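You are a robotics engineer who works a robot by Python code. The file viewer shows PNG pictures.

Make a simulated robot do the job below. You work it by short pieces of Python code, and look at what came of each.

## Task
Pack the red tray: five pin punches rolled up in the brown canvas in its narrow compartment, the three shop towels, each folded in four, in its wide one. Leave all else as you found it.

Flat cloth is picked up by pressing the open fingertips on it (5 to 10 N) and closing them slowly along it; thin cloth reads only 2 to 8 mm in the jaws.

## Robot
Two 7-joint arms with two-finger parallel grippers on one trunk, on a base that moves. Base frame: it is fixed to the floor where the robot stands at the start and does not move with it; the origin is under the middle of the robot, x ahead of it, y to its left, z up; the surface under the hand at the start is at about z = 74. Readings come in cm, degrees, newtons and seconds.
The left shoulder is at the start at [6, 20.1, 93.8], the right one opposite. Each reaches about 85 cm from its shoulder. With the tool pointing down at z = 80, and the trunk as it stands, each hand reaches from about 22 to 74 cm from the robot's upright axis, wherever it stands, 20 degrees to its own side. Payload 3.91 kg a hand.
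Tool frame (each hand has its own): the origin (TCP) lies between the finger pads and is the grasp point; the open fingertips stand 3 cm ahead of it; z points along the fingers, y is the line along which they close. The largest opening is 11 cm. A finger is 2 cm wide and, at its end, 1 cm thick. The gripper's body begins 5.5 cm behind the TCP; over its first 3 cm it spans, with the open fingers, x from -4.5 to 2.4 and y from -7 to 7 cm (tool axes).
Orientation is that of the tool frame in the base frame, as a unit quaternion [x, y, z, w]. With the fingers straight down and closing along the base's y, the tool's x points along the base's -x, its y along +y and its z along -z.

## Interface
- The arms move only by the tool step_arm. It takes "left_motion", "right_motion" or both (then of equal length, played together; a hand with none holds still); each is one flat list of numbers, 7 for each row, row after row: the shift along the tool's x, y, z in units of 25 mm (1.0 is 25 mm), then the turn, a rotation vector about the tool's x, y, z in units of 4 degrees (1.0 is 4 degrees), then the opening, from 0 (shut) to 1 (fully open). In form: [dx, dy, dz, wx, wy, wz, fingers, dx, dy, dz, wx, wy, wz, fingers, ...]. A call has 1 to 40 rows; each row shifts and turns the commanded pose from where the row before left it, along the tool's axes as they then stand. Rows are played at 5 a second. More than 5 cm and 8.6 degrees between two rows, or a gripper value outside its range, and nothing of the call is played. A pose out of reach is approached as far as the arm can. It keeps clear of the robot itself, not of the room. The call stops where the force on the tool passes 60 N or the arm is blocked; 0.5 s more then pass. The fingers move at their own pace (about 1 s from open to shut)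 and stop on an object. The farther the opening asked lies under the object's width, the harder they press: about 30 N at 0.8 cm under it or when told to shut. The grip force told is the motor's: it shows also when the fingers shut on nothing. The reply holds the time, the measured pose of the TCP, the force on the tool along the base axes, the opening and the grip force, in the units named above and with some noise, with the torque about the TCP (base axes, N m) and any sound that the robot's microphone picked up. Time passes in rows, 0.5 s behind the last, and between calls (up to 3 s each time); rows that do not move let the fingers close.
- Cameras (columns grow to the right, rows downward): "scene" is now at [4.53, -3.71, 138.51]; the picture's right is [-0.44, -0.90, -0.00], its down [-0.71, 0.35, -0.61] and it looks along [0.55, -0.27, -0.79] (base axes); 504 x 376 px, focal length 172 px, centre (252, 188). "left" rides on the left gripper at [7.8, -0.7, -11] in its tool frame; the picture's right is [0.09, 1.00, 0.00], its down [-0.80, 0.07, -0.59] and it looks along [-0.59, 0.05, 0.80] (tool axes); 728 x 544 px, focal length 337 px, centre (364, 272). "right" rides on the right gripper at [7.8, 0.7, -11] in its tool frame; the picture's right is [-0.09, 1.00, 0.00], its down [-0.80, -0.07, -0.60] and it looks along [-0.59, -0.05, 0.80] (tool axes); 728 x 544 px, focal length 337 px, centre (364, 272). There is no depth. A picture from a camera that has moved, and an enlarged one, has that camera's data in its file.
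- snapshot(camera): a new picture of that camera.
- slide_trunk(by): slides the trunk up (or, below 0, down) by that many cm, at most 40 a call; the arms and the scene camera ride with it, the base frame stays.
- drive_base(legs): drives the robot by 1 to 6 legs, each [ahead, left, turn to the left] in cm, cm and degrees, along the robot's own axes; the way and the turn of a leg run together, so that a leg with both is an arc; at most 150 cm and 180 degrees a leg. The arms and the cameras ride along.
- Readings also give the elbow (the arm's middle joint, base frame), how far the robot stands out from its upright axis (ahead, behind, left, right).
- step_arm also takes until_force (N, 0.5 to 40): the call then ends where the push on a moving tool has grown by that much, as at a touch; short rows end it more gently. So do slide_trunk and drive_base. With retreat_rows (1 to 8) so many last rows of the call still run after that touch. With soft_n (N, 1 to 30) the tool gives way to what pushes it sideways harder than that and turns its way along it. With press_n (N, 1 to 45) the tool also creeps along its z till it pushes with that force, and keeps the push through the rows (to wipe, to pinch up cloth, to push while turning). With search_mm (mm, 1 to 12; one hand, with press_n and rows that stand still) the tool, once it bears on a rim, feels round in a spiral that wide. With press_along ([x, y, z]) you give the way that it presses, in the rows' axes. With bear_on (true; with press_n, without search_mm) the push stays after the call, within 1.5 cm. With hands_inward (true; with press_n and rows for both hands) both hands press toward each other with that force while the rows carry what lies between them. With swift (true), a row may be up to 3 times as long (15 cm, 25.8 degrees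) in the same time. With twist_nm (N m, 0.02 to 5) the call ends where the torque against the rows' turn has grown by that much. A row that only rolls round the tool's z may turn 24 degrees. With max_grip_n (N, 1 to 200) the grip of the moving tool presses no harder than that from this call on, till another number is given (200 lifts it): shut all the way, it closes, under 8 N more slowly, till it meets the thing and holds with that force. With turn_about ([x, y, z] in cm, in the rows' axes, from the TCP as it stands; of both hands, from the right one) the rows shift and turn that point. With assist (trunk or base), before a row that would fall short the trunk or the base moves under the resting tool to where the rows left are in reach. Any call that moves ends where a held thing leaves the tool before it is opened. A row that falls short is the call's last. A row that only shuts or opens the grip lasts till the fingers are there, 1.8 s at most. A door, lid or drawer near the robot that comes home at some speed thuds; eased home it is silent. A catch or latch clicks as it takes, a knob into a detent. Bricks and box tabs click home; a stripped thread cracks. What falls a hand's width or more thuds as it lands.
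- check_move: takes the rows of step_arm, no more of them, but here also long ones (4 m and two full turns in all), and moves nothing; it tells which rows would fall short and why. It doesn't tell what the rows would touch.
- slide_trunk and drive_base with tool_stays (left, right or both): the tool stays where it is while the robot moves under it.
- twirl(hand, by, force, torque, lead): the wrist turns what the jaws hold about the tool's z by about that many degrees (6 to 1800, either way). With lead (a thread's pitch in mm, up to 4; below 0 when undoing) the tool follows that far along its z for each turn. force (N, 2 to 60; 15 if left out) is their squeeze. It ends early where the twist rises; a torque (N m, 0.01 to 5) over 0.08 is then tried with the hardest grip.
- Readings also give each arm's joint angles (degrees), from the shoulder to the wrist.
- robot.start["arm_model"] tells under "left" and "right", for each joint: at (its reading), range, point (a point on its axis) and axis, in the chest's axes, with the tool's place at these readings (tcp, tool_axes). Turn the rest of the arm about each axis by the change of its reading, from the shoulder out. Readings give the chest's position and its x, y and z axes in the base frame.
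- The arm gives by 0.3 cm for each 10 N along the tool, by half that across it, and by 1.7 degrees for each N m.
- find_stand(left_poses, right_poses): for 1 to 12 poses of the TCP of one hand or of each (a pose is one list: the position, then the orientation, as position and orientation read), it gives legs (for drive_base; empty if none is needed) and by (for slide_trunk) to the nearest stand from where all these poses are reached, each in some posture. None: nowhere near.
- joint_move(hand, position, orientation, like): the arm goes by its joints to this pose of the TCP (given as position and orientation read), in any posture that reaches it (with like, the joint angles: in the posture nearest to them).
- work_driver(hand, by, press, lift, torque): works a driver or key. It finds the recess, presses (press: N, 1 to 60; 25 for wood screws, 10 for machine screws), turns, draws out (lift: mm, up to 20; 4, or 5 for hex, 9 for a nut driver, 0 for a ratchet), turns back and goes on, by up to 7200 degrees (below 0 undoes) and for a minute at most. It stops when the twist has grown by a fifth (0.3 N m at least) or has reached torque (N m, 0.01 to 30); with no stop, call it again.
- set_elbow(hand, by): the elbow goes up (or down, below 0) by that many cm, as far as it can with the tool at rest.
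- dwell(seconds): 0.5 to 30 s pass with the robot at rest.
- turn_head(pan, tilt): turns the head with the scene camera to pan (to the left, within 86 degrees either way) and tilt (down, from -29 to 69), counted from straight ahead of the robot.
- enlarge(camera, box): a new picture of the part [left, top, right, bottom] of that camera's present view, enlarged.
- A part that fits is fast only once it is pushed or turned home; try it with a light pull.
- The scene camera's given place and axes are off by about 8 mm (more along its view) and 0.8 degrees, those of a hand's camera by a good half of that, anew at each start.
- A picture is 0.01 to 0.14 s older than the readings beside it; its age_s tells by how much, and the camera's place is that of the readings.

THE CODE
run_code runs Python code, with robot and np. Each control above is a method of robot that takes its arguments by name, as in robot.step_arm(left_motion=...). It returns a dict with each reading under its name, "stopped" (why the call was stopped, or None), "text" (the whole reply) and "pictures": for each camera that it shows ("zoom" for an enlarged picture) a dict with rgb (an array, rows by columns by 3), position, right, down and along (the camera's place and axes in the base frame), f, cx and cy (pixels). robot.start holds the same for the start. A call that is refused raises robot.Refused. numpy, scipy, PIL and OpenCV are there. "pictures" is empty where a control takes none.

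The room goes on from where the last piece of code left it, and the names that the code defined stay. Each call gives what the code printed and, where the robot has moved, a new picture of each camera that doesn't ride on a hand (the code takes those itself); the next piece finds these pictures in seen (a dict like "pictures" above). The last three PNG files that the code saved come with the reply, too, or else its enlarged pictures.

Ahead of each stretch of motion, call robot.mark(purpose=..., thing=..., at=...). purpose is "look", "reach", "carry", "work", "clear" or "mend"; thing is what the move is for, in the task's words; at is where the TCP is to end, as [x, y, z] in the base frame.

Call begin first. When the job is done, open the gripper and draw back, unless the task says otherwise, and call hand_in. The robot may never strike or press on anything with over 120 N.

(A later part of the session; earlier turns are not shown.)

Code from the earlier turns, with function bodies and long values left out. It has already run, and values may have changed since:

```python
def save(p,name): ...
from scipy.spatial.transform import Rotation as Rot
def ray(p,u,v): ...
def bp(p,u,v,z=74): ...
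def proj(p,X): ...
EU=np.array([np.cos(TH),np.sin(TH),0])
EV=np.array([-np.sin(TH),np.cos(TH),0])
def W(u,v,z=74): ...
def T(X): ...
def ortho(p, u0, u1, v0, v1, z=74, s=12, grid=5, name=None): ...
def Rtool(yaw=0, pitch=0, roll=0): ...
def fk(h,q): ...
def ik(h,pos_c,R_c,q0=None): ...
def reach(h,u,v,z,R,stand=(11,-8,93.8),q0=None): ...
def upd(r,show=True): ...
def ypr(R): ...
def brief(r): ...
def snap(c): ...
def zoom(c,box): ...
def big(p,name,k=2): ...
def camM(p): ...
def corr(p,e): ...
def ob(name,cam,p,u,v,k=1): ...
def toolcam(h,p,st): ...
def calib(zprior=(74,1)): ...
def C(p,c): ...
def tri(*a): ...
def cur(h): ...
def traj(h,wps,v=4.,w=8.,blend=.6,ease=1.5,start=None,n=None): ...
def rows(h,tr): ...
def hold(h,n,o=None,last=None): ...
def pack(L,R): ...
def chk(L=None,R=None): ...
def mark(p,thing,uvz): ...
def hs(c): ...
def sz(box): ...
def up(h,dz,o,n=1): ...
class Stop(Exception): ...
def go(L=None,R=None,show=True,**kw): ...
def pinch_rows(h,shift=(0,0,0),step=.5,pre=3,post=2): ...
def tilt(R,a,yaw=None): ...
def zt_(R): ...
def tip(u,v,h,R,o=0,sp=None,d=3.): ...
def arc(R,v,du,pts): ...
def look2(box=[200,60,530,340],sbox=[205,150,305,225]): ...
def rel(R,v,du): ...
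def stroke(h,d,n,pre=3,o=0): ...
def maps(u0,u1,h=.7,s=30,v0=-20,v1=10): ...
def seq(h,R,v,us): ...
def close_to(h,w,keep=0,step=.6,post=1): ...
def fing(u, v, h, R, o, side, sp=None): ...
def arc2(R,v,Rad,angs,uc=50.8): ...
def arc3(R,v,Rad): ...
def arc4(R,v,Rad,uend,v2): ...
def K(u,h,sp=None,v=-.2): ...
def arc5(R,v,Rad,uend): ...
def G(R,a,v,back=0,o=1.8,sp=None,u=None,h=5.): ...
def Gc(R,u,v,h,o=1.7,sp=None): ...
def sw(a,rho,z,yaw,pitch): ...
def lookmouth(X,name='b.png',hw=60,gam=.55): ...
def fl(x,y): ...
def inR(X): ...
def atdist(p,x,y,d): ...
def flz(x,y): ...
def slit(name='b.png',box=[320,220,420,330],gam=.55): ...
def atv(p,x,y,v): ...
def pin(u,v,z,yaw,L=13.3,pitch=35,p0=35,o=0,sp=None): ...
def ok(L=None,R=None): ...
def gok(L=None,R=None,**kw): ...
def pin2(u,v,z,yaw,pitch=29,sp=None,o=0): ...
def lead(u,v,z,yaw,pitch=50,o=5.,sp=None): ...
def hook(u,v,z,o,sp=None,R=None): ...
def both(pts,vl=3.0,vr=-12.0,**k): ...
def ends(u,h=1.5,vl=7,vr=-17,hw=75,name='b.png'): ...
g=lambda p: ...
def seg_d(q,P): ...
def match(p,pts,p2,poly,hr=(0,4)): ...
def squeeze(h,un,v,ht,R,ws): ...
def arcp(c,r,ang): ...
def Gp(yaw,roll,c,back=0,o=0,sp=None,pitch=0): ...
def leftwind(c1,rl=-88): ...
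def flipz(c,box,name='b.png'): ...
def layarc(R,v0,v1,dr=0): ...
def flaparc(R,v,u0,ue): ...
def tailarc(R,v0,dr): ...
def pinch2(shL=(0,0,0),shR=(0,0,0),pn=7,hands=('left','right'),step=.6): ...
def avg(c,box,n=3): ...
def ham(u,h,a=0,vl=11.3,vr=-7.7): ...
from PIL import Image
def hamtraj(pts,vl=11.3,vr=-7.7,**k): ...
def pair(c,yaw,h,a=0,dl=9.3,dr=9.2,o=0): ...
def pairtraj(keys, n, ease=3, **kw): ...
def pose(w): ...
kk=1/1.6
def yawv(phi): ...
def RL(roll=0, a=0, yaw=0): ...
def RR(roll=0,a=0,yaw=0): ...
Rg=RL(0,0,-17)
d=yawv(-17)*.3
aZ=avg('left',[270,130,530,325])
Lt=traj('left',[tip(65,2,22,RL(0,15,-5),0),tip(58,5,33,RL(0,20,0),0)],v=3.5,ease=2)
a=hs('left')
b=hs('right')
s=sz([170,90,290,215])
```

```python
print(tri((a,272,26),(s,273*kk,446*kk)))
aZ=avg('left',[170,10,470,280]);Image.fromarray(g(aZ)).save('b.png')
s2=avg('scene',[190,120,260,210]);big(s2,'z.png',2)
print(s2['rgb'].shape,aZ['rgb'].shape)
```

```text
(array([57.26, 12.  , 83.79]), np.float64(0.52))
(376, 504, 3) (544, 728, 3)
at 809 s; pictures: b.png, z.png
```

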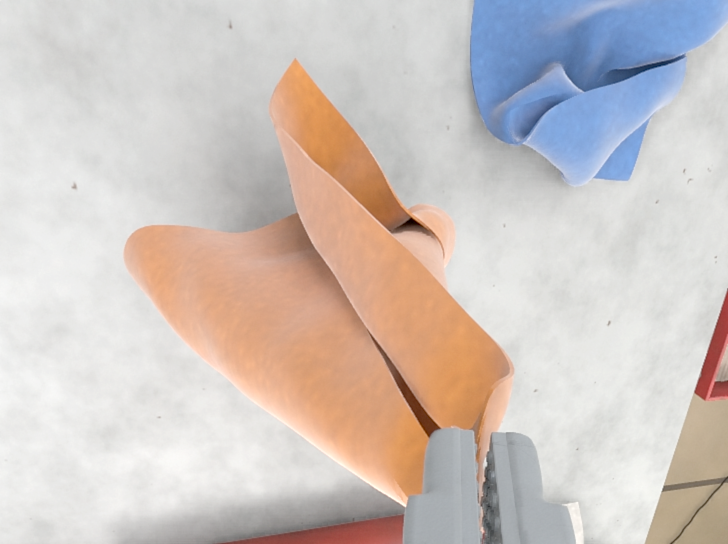

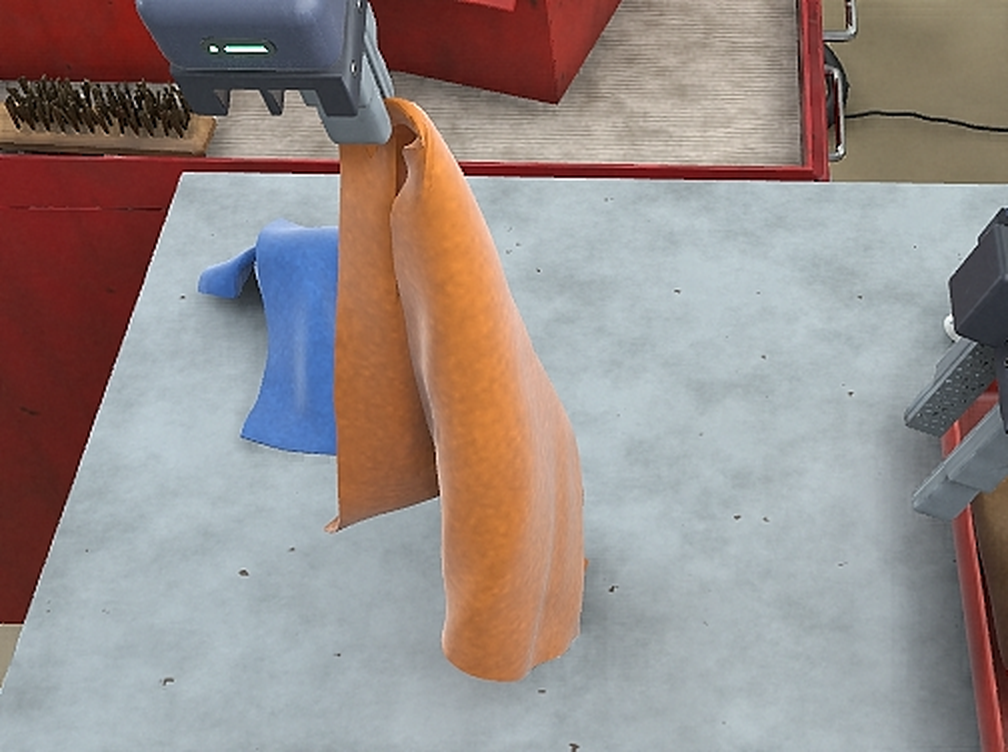

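```python
mark('reach','orange shop towel',(54,-9,91))
def RLy(yaw,a=0,roll=0): return tilt(Rot.from_rotvec(-EU*np.radians(roll))*Rtool(-90+yaw),a,0)
Lt=traj('left',[tip(58.5,6.5,35.5,RLy(40,20),0),tip(59,9,35.5,RLy(155,20),0)],v=2,w=7.5,ease=2.5)
Rt=traj('right',[tip(53,-10,17,RR(50,0,-22),4)],n=len(Lt))
r=gok(Lt,Rt)
a=hs('left');b=hs('right');Image.fromarray(np.hstack([g(a),g(b)])).save('b.png');s=sz([160,90,280,215]);big(s,'z.png',1.6)
```

```text
t=814.5 stop=None
 left: uvz=[ 57.95   9.1  112.24] z=[ 0.34  0.   -0.94] y=[-0.85  0.42 -0.31] F=[ 0.8 -0.1  0.3] w=0.24 g=9.6 q=[-48, 12, -28, 77, -20, 80, 84]
 right: uvz=[ 52.13 -12.12  92.92] z=[ 0.29  0.71 -0.64] y=[-0.93  0.37 -0.  ] F=[-0.2  0.8 -1.4] w=3.88 g=0.1 q=[6, 13, 19, 122, 41, 28, -94] 
  ["left joints allow a turn about the tool's z of: [260.0, -90.0]", "right joints allow a turn about the tool's z of: [280.0, -170.0]"] chest z 93.9
at 815 s; pictures: scene, b.png, z.png
```

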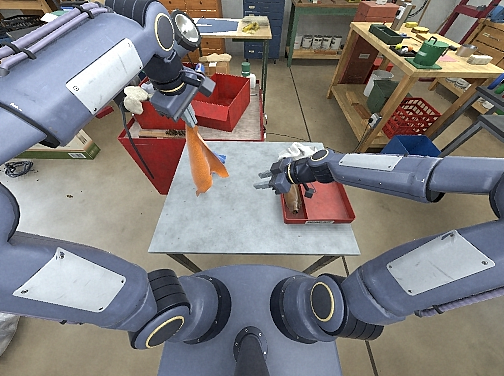

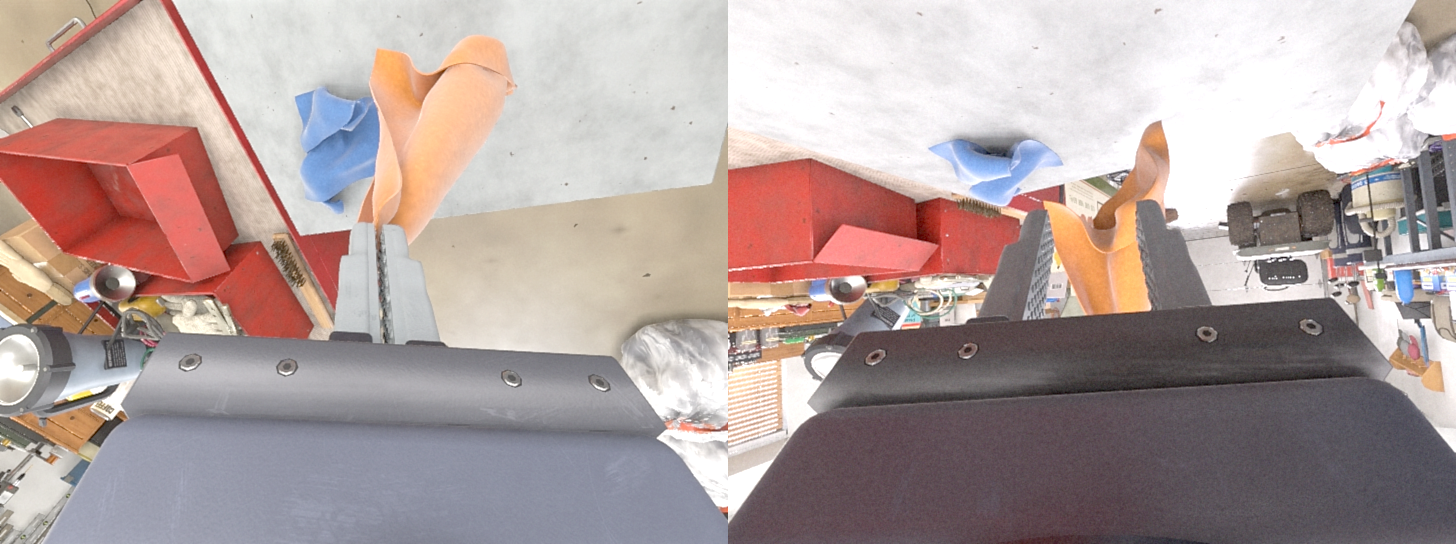

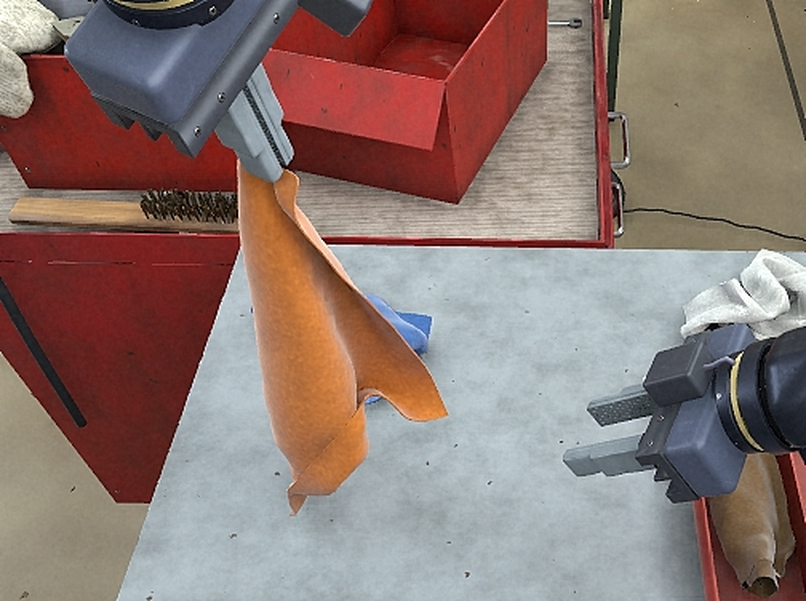

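```python
aZ=avg('left',[320,20,560,260]);bZ=avg('right',[280,110,480,320]);s2=avg('scene',[180,120,260,205])
Image.fromarray(np.hstack([g(aZ),g(bZ)])).save('b.png');big(s2,'z.png',2)
```

```text
at 818 s; pictures: b.png, z.png
```

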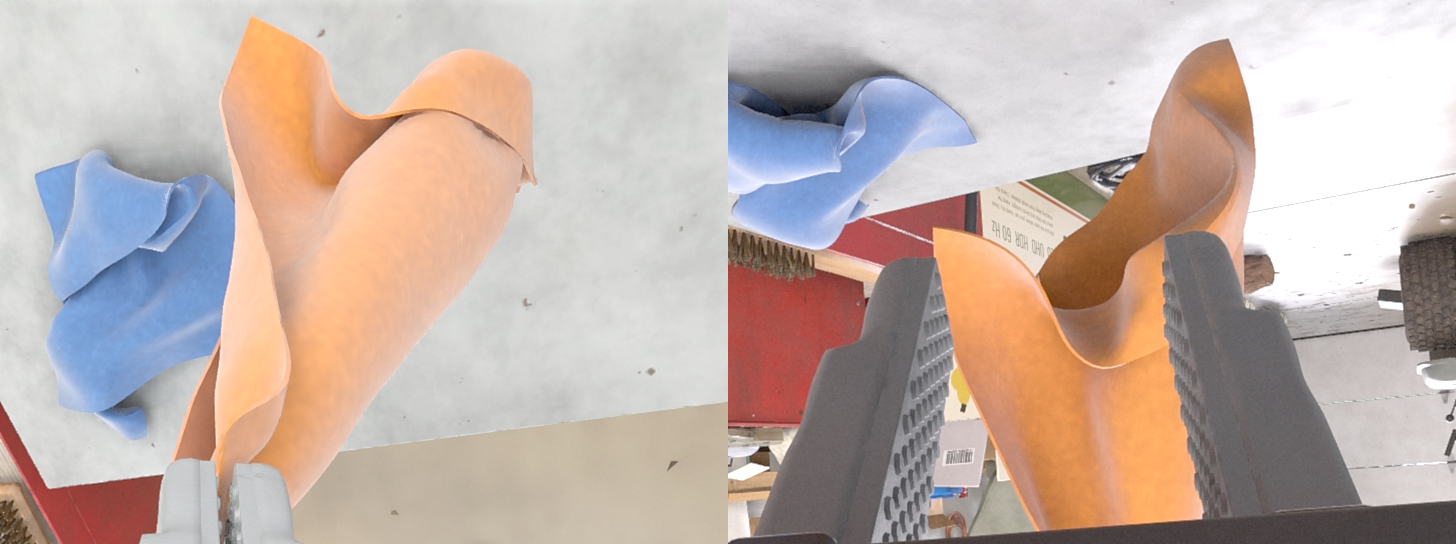

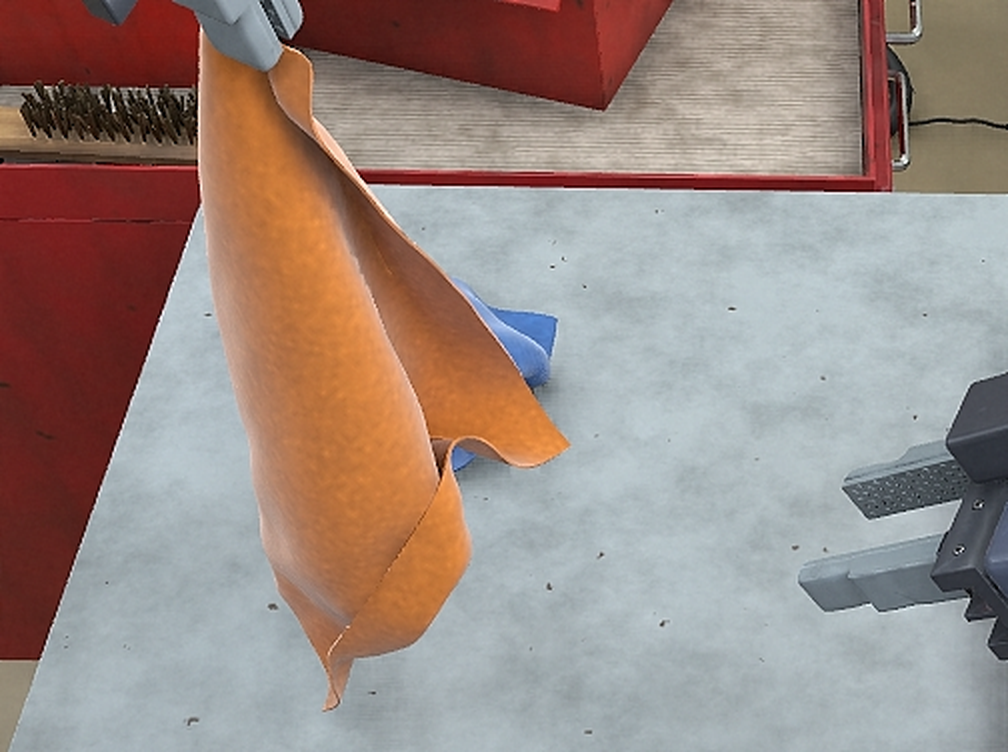

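```python
def curve3(p,pts,p2,poly,dr=(5,90)):
    out=[]
    for x,y in pts:
        d=ray(p,x,y);d=d/np.linalg.norm(d);o=np.array(p['position']);ts=np.arange(dr[0],dr[1],.04)
        X=o+ts[:,None]*d;q=proj(p2,X);P_=np.array(poly,float);best=np.full(len(ts),1e9)
        for A,B in zip(P_[:-1],P_[1:]):
            t=np.clip(((q-A)@(B-A))/((B-A)@(B-A)),0,1);best=np.minimum(best,np.linalg.norm(q-A-t[:,None]*(B-A),axis=1))
        i=int(np.argmin(best));out.append(T(X[i]));print((x,y),T(X[i]).round(2),round(best[i],1))
    return np.array(out)
print(tri((aZ,252,16),(bZ,205,228),(s2,569/2,444/2)),tri((aZ,252,16),(bZ,205,228)),tri((bZ,205,228),(s2,569/2,444/2)))
e2=curve3(bZ,[(205,228),(212,280),(225,340),(262,440)],s2,np.array([(575,452),(569,444),(520,372),(450,280),(380,200)])/2)
e3=curve3(bZ,[(230,231),(250,236),(290,260)],aZ,[(252,16),(290,35),(320,52),(335,90),(360,117)])
print('hem',tri((aZ,536,184),(s2,325/2,710/2)),tri((aZ,536,184),(bZ,1228-728,39)))
```

```text
(array([62.81,  2.1 , 85.33]), np.float64(0.12)) (array([62.77,  2.07, 85.29]), np.float64(0.09)) (array([62.93,  2.15, 85.28]), np.float64(0.02))
(205, 228) [62.91  2.13 85.28] 0.1
(212, 280) [63.25  2.93 86.99] 0.0
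(225, 340) [63.35  3.73 89.13] 0.0
(262, 440) [62.67  4.8  92.96] 0.1
(230, 231) [62.13  2.55 85.44] 0.0
(250, 236) [61.56  2.98 85.64] 0.1
(290, 260) [60.41  3.77 86.57] 0.5
hem (array([53.22, 13.6 , 77.42]), np.float64(0.02)) (array([53.71, 14.02, 75.69]), np.float64(0.45))
at 818 s; pictures: none, as the robot has not moved
```

```python
def Rzy(z,y):
    z=np.array(z,float);z/=np.linalg.norm(z);y=np.array(y,float);y-=z*(y@z);y/=np.linalg.norm(y);x=np.cross(y,z)
    B=np.c_[EU,EV,[0,0,1.]];return Rot.from_matrix(B@np.c_[x,y,z])
Lt=traj('left',[tip(59,9,35.5,RLy(103,20),0)],v=2,w=6,ease=2.5)
Rt=traj('right',[tip(56.5,-5,14.5,RR(55,0,5),4)],n=len(Lt))
r=gok(Lt,Rt,show=False)
robot.snapshot(camera='left')
aZ=avg('left',[230,0,560,290]);bZ=avg('right',[250,90,510,320]);s2=avg('scene',[185,125,275,215])
Image.fromarray(np.hstack([g(aZ),g(bZ)])).save('b.png');big(s2,'z.png',2);brief(r)
```

```text
t=820.4 stop=None
 left: uvz=[ 58.02   8.99 112.33] z=[ 0.34 -0.   -0.94] y=[-0.21  0.98 -0.07] F=[ 0.6 -0.2  0.3] w=0.24 g=8.8 q=[-42, 12, -21, 77, -21, 81, 32]
 right: uvz=[56.69 -7.44 90.22] z=[-0.07  0.82 -0.57] y=[-1.   -0.08  0.  ] F=[ 0.2  0.5 -1.6] w=3.88 g=0.1 q=[6, 36, 21, 100, 32, 48, -105] 
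  ["left joints allow a turn about the tool's z of: [210.0, -140.0]", "right joints allow a turn about the tool's z of: [300.0, -140.0]"] chest z 93.9
at 821 s; pictures: scene, b.png, z.png
```

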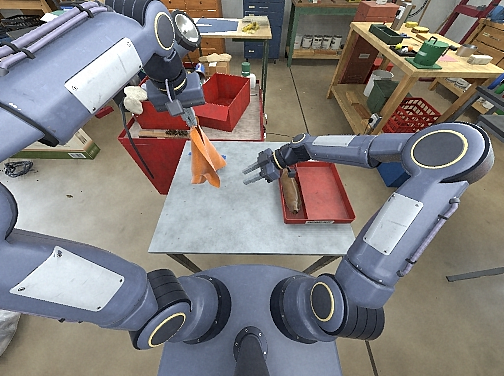

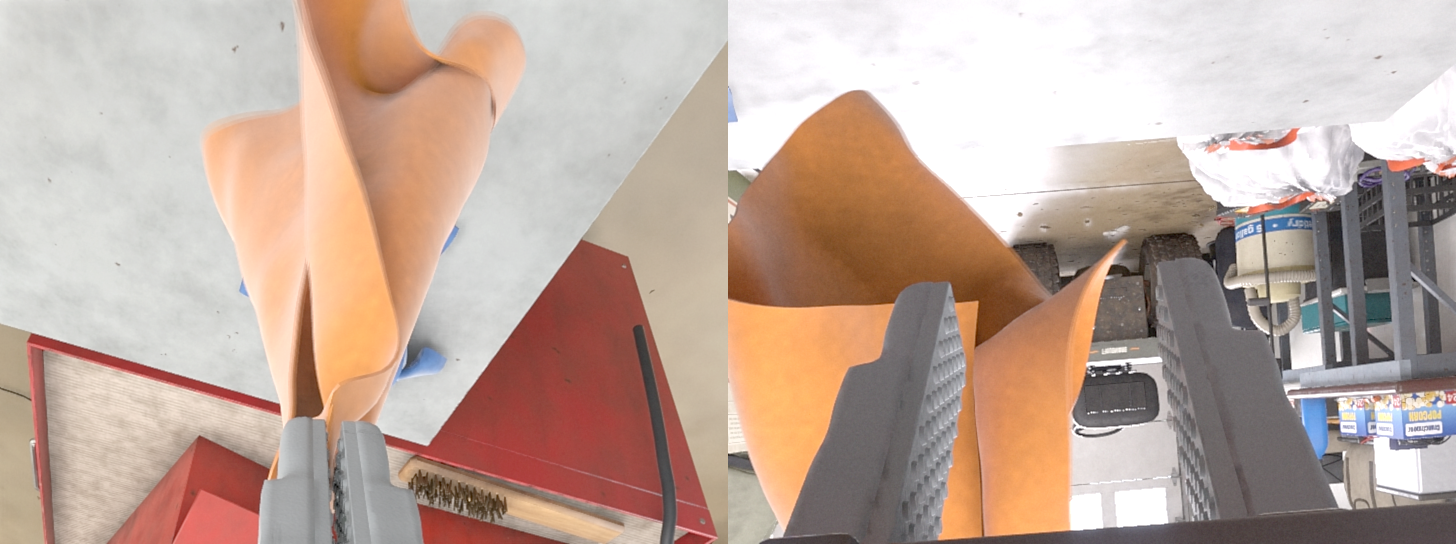

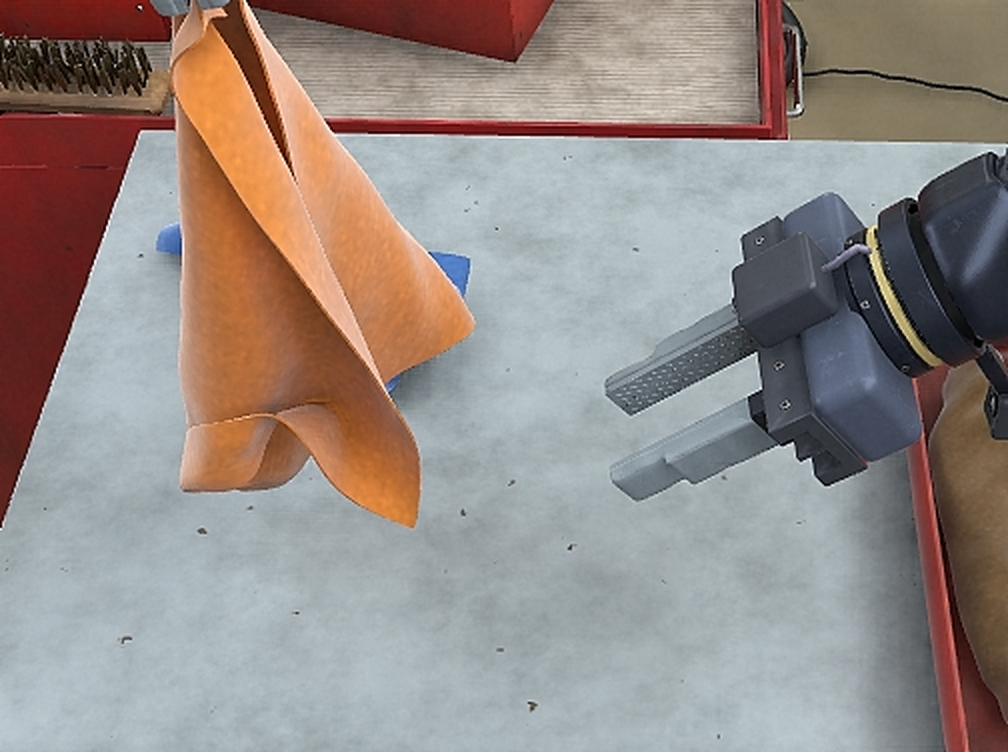

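```python
aZ=avg('left',[300,0,480,135]);bZ=avg('right',[320,140,460,245]);s2=avg('scene',[200,155,240,195])
Image.fromarray(np.hstack([g(aZ),g(bZ)])).save('b.png');big(s2,'z.png',2)
```

```text
at 821 s; pictures: b.png, z.png
```

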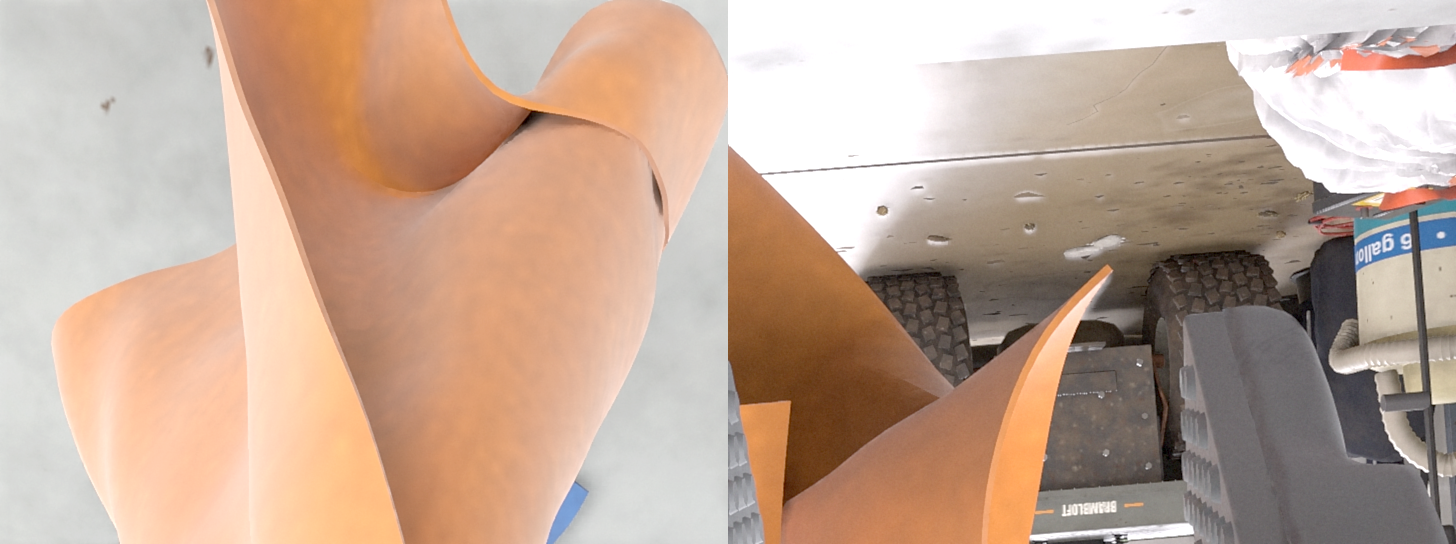

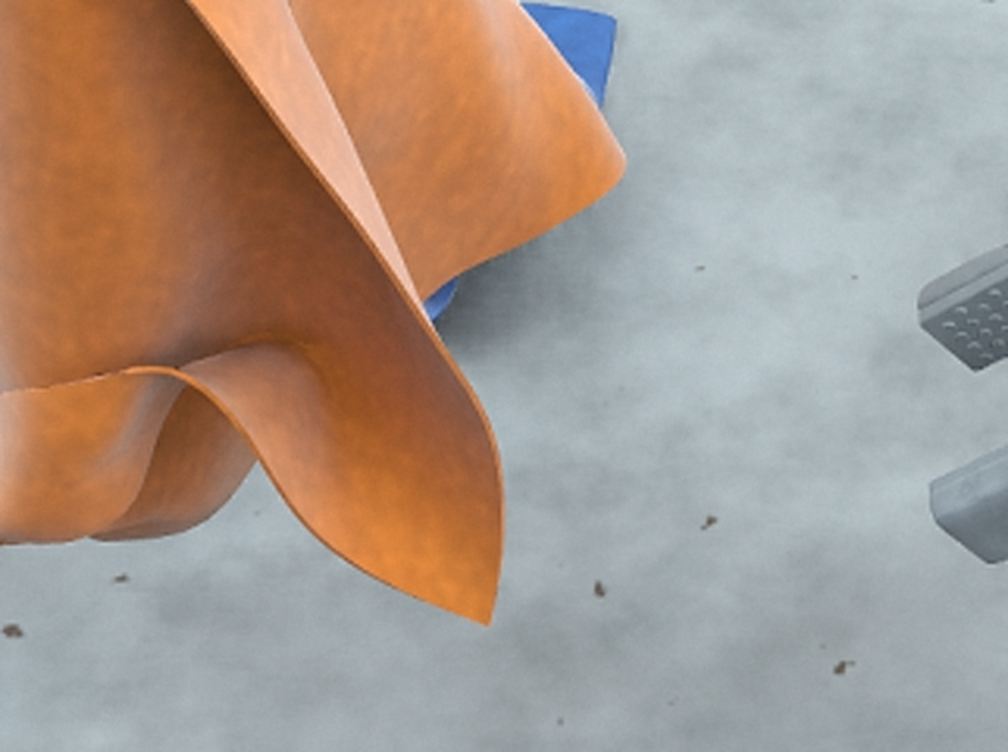

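```python
print(tri((bZ,1109-728,266),(s2,489/2,625/2)))
e2=curve3(bZ,[(345,300),(310,345),(278,410),(260,490)],s2,np.array([(489,625),(498,570),(503,500),(492,440),(460,375),(425,320),(330,195)])/2)
e3=curve3(bZ,[(345,296),(300,335),(260,365),(220,392),(140,435)],s2,np.array([(489,625),(420,598),(360,567),(320,535),(285,495),(255,450),(215,395)])/2)
```

```text
(array([53.79,  4.43, 85.32]), np.float64(0.05))
(345, 300) [54.32  4.31 85.76] 0.4
(310, 345) [54.89  4.2  86.39] 0.2
(278, 410) [55.44  4.09 87.29] 0.5
(260, 490) [55.79  4.1  88.41] 0.1
(345, 296) [54.19  5.44 85.49] 0.3
(300, 335) [54.8   6.89 85.78] 0.1
(260, 365) [55.42  7.84 86.06] 0.0
(220, 392) [56.09  8.52 86.35] 0.3
(140, 435) [57.51  9.64 86.82] 0.3
at 821 s; pictures: none, as the robot has not moved
```

```python
zd=np.array([.06,.965,-.255]);Rk=Rzy(zd,[-.94,.14,.31]);print(ypr(Rk),T(Rk.apply([1,0,0])))
cc=np.array([54.75,5.25,86.3]);ft=cc+.95*zd
mark('reach','orange shop towel',ft-3*zd)
Rt=traj('right',[(ft-7.5*zd,Rk,4.2),(ft-3*zd,Rk,4.2,1.3)],v=2,w=7)
r=gok(None,Rt,show=False)
b=hs('right');bZ=avg('right',[270,110,500,285]);s2=avg('scene',[195,150,255,200])
Image.fromarray(np.hstack([g(b),g(bZ)])).save('b.png');big(s2,'z.png',1.6)
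```

```text
(array([ 0.06,  0.97, -0.26]), array([-0.94,  0.14,  0.31])) [-0.3349924  -0.22119403 -0.91588934]
at 824 s; pictures: scene, b.png, z.png
```

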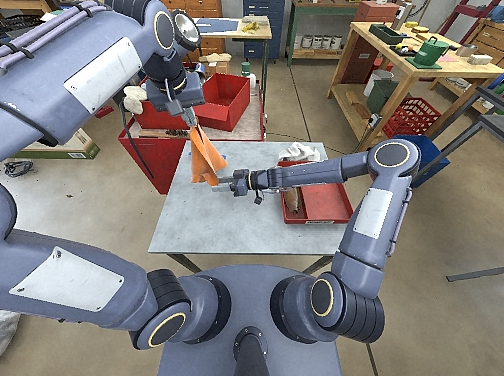

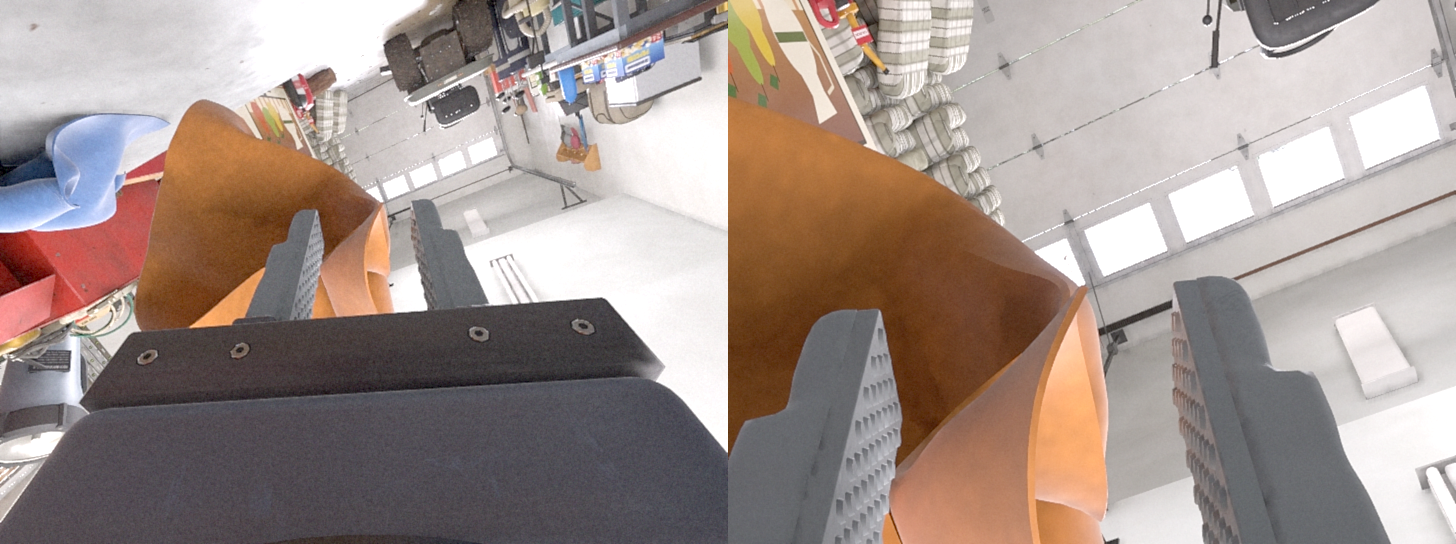

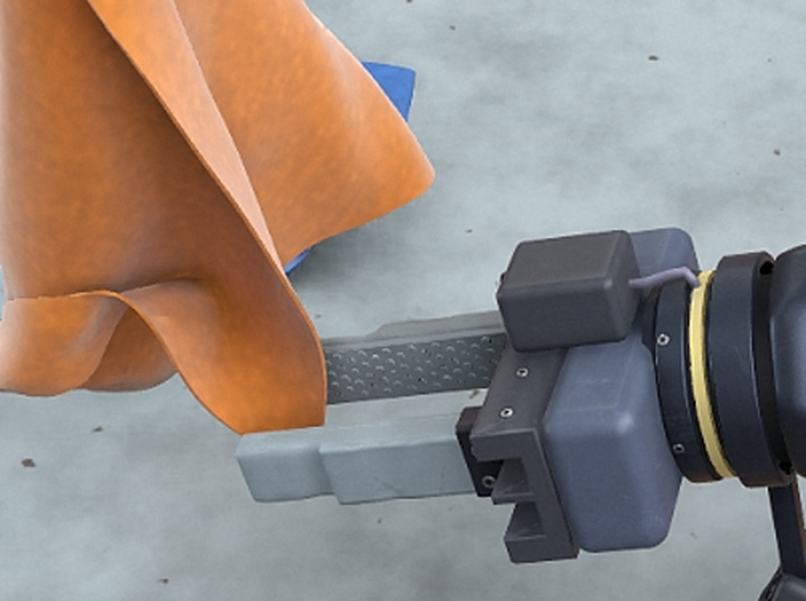

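```python
p,R=cur('right');r=go(None,[(p,R,0)],show=False);r=go(None,hold('right',1,0),show=False);print(r['right_gripper_width'],r['right_grip_force'])
assert r['right_gripper_width']>.05
mark('work','orange shop towel',(58,-9.5,107))
Rt=traj('right',[tip(55.5,0,14,RR(66),0),tip(56.5,-5,20,RR(45,8),0),tip(58,-8.5,30,RR(15,15),0)],v=2.5,w=7)
Lt=traj('left',[tip(58,13,30,RLy(103,15,22),0)],n=len(Rt))
r=gok(Lt,Rt)
a=hs('left');b=hs('right');Image.fromarray(np.hstack([g(a),g(b)])).save('b.png');s=sz([165,100,290,215]);big(s,'z.png',2)
```

```text
0.2 30.1
t=829.0 stop=None
 left: uvz=[ 57.28  14.04 106.64] z=[ 0.24 -0.37 -0.9 ] y=[-0.13  0.9  -0.41] F=[ 1.  -0.1  0.1] w=0.24 g=8.9 q=[-26, 8, -25, 85, 6, 74, 8]
 right: uvz=[ 57.26  -9.27 106.85] z=[ 0.25  0.26 -0.93] y=[-0.97  0.   -0.26] F=[-0.2  0.8 -1.6] w=0.2 g=30.1 q=[-31, 20, 3, 81, -14, 70, -56] 
  ["left joints allow a turn about the tool's z of: [180.0, -170.0]", "right joints allow a turn about the tool's z of: [280.0, -120.0]"] chest z 93.87
at 830 s; pictures: scene, b.png, z.png
```

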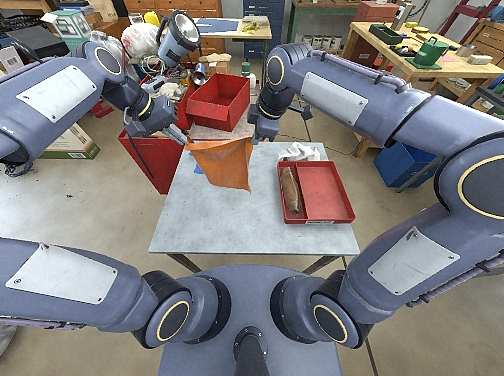

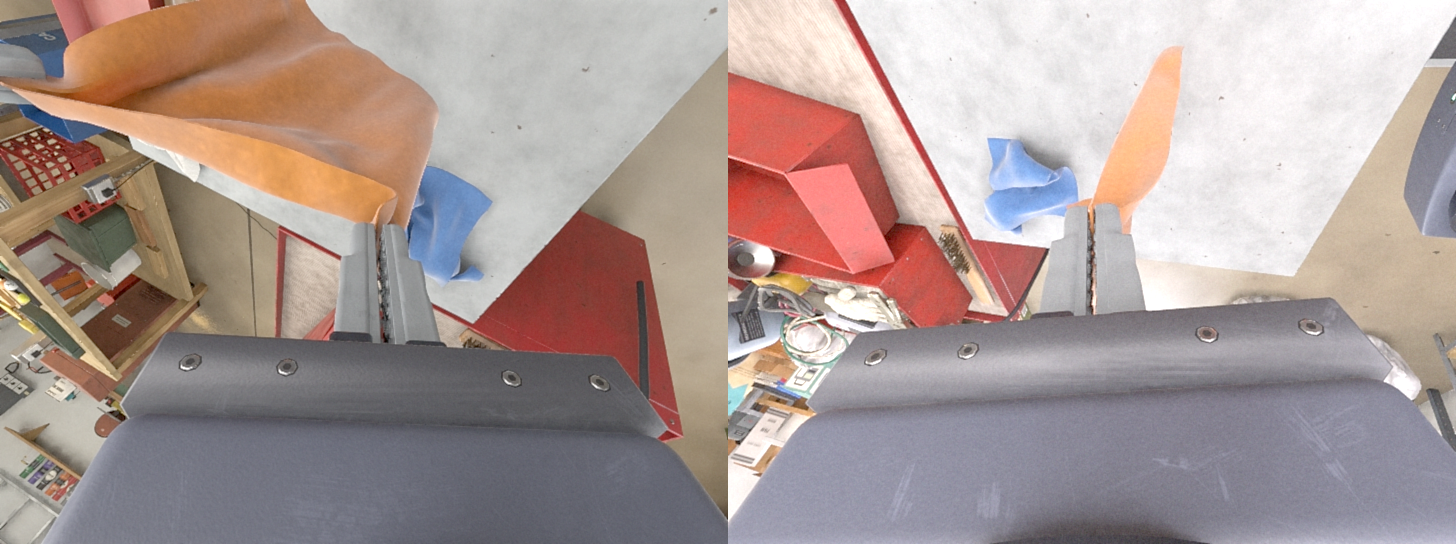

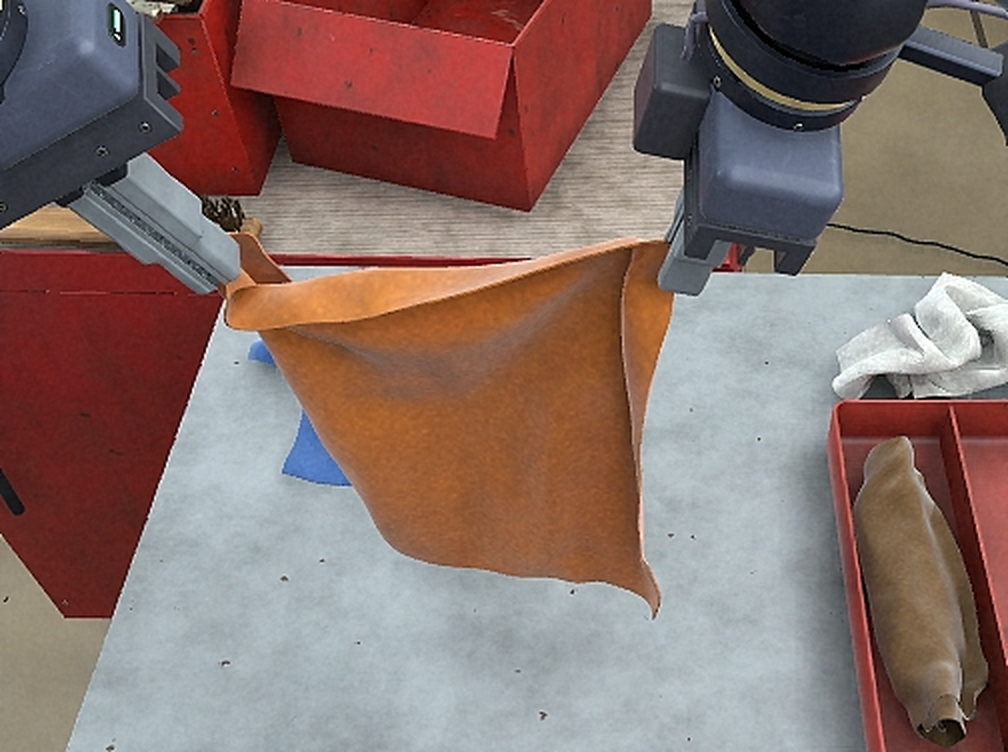

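```python
s2=avg('scene',[225,128,265,168]);s3=avg('scene',[175,122,215,162])
Image.fromarray(np.hstack([s3['rgb'],s2['rgb']])).resize((1512,564),Image.LANCZOS).save('z.png')
aZ=avg('left',[300,130,480,265]);bZ=avg('right',[290,110,470,245]);Image.fromarray(np.hstack([g(aZ),g(bZ)])).save('b.png')
```

```text
at 831 s; pictures: z.png, b.png
```

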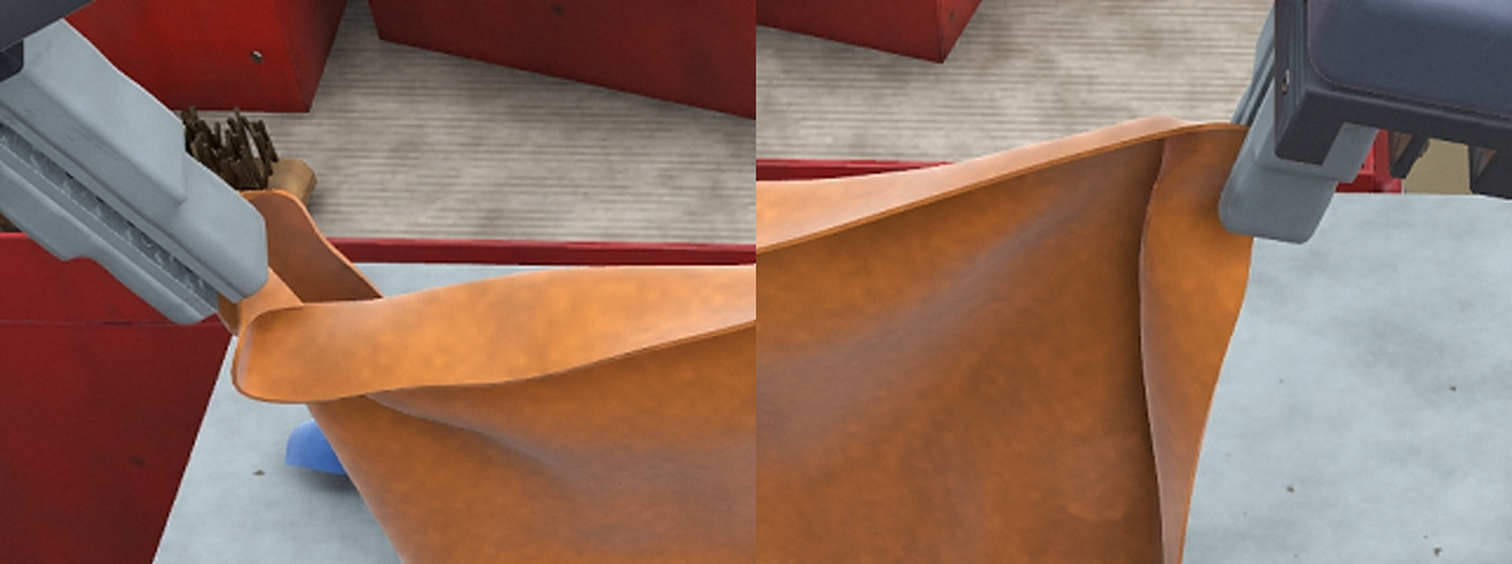

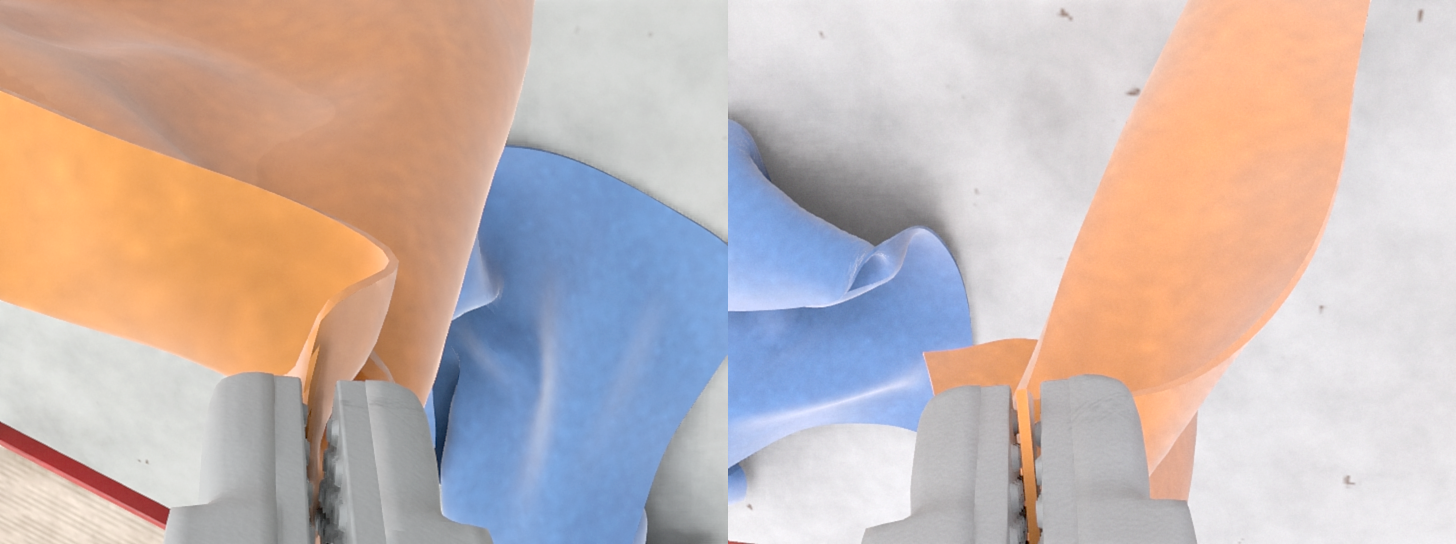

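```python
Lt=traj('left',[tip(58,13.8,30,RLy(172,8,50),0)],v=1,w=7.5)
Rt=traj('right',[tip(58,-9.3,30,RR(-4,10),0)],n=len(Lt))
r=gok(Lt,Rt)
a=hs('left');b=hs('right');Image.fromarray(np.hstack([g(a),g(b)])).save('b.png');s=sz([165,100,290,215]);big(s,'z.png',2)
```

```text
t=834.0 stop=None
 left: uvz=[ 57.71  16.09 105.86] z=[ 0.09 -0.77 -0.63] y=[-0.96  0.09 -0.25] F=[ 0.7 -0.3  0.3] w=0.24 g=8.9 q=[-13, 18, -36, 79, 41, 93, 54]
 right: uvz=[ 57.44  -9.02 106.97] z=[ 0.18 -0.07 -0.98] y=[-0.98 -0.   -0.18] F=[-0.   0.8 -1.2] w=0.2 g=30.2 q=[-39, 30, 0, 69, -25, 89, -50] 
  ["left joints allow a turn about the tool's z of: [230.0, -120.0]", "right joints allow a turn about the tool's z of: [270.0, -130.0]"] chest z 93.85
at 835 s; pictures: scene, b.png, z.png
```

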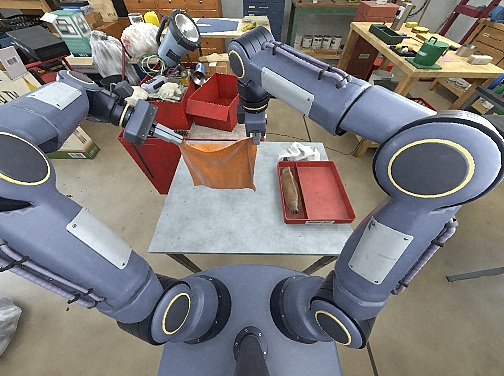

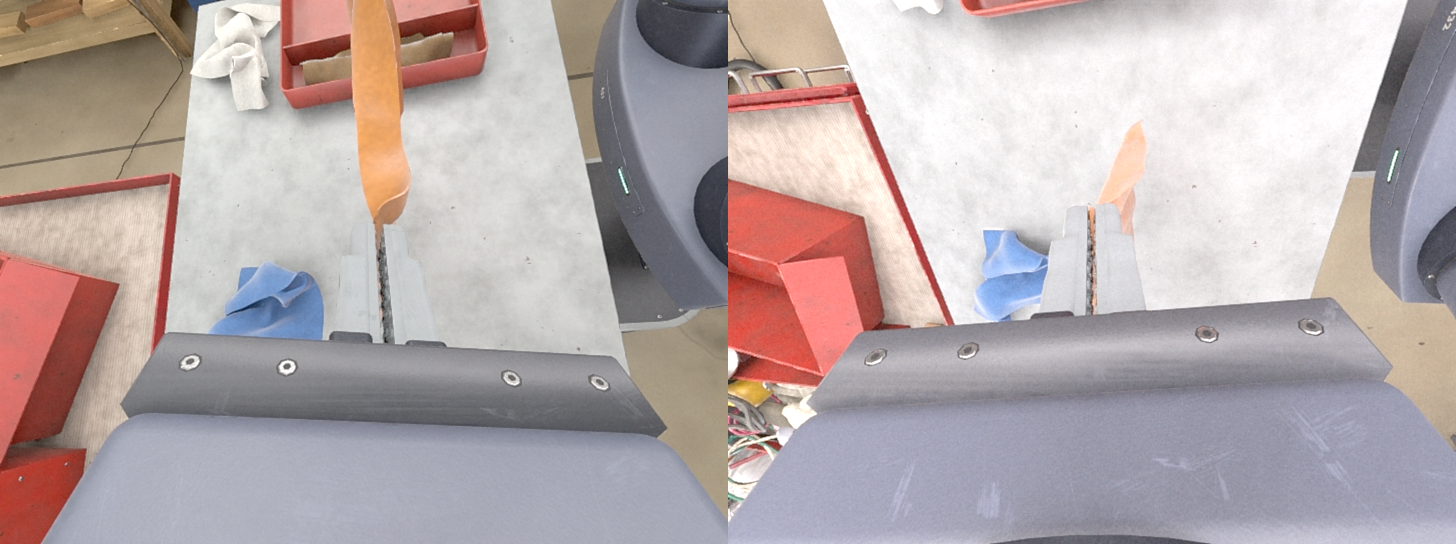

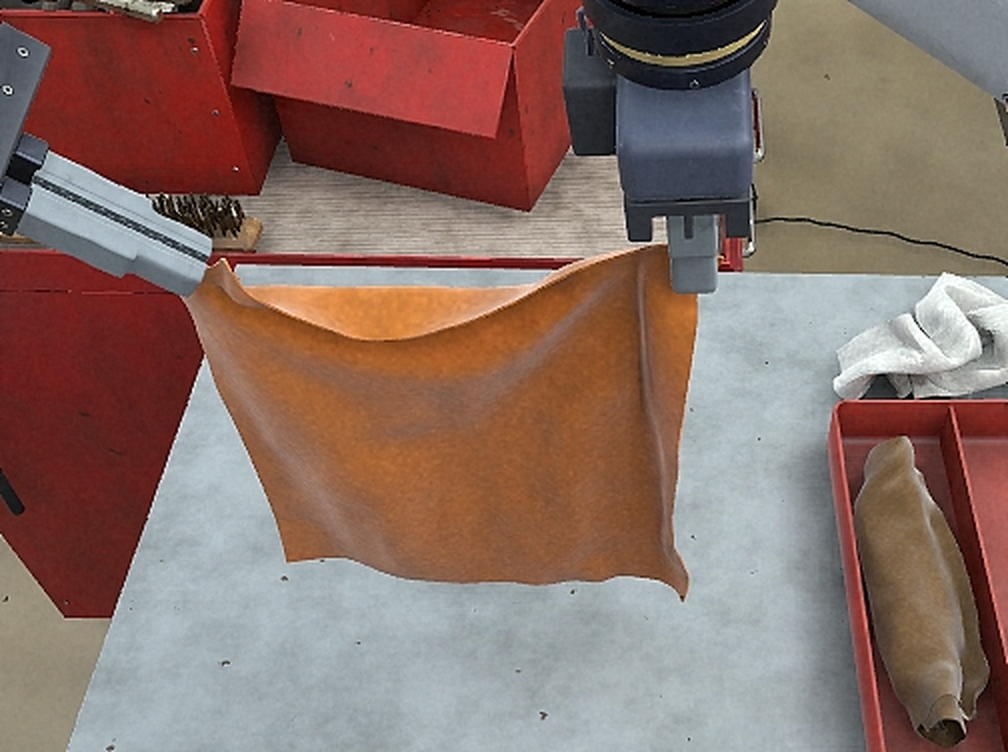

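```python
def bpu(p,x,y,u):
    d=T(ray(p,x,y));o=T(np.array(p['position']));return o+d*(u-o[0])/d[0]
print(tri((s,683/2,601/2),(b,1139-728,120)))
for u_ in (57,58,59): print(bpu(s,287/2,561/2,u_).round(1),bpu(s,683/2,601/2,u_).round(1))
e=curve3(s,np.array([(222,260),(245,295),(300,325),(370,341),(440,328),(520,298),(600,262)])/2,a,[(378,222),(385,205),(405,190),(408,175),(400,140),(402,90),(400,40),(392,0)],dr=(30,90))
aZ=avg('left',[300,130,480,265]);s3=avg('scene',[172,122,212,162]);Image.fromarray(np.hstack([g(aZ),np.array(Image.fromarray(s3['rgb']).resize((728,544),Image.LANCZOS))])).save('b.png')
```

```text
(array([57.42, -9.29, 77.63]), np.float64(0.05))
[57.  15.3 82.3] [57.  -9.2 78.3]
[58.  15.9 80.9] [58.  -9.3 76.8]
[59.  16.4 79.6] [59.  -9.3 75.3]
(np.float64(111.0), np.float64(130.0)) [ 56.11  11.77 106.15] 0.1
(np.float64(122.5), np.float64(147.5)) [ 56.42  11.48 103.92] 0.1
(np.float64(150.0), np.float64(162.5)) [ 56.2    9.33 102.34] 0.1
(np.float64(185.0), np.float64(170.5)) [ 56.42   6.33 101.17] 0.1
(np.float64(220.0), np.float64(164.0)) [ 56.05   2.76 102.38] 0.1
(np.float64(260.0), np.float64(149.0)) [ 56.48  -1.08 103.86] 5.8
(np.float64(300.0), np.float64(131.0)) [ 59.31  -4.65 103.65] 62.3
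at 835 s; pictures: b.png
```

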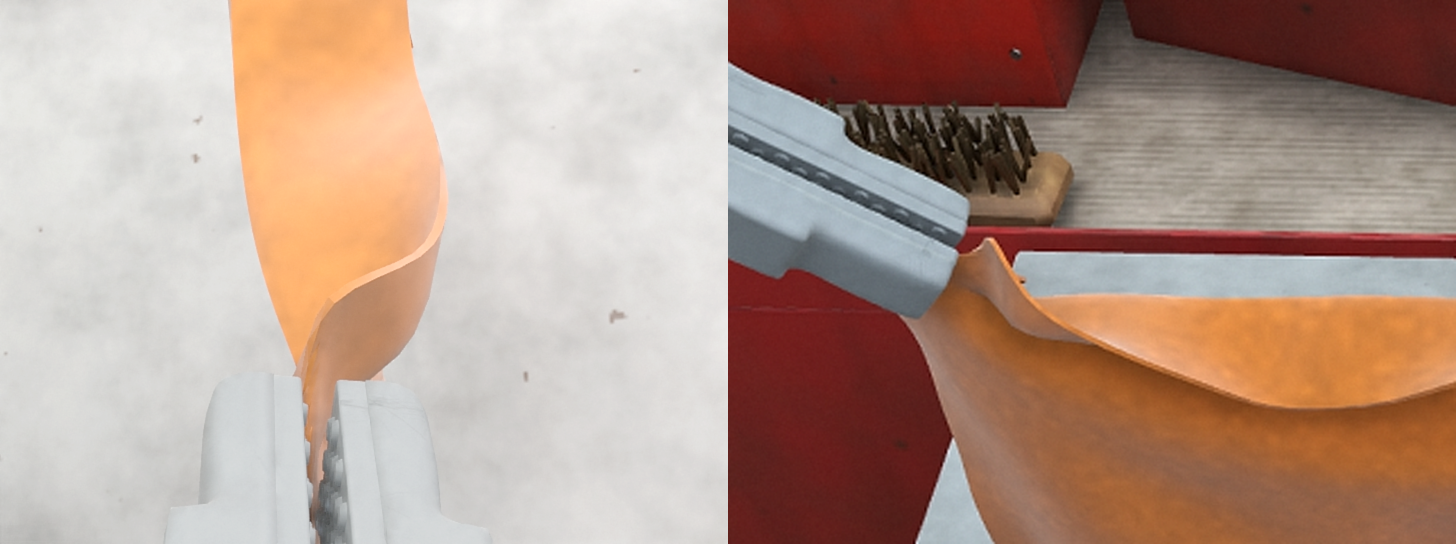

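```python
Lt=traj('left',[tip(59.5,14.6,28,RLy(175,8,50),0)],v=.8,w=7.5)
Rt=traj('right',[tip(59.5,-10.8,29.5,RR(0,10),0)],n=len(Lt))
r=gok(Lt,Rt)
a=hs('left');b=hs('right');Image.fromarray(np.hstack([g(a),g(b)])).save('b.png');s=sz([165,100,290,215]);big(s,'z.png',2)
```

```text
t=835.9 stop=None
 left: uvz=[ 59.27  16.92 103.92] z=[ 0.09 -0.77 -0.63] y=[-0.98  0.06 -0.21] F=[ 1.2 -2.   0.8] w=0.24 g=8.4 q=[-10, 22, -36, 77, 42, 93, 54]
 right: uvz=[ 58.94 -10.65 106.36] z=[ 0.17 -0.01 -0.99] y=[-0.99 -0.   -0.17] F=[-0.1  2.9 -2. ] w=0.2 g=29.5 q=[-35, 29, 1, 70, -23, 85, -53] 
  ["left joints allow a turn about the tool's z of: [230.0, -120.0]", "right joints allow a turn about the tool's z of: [270.0, -130.0]"] chest z 93.85
at 837 s; pictures: scene, b.png, z.png
```

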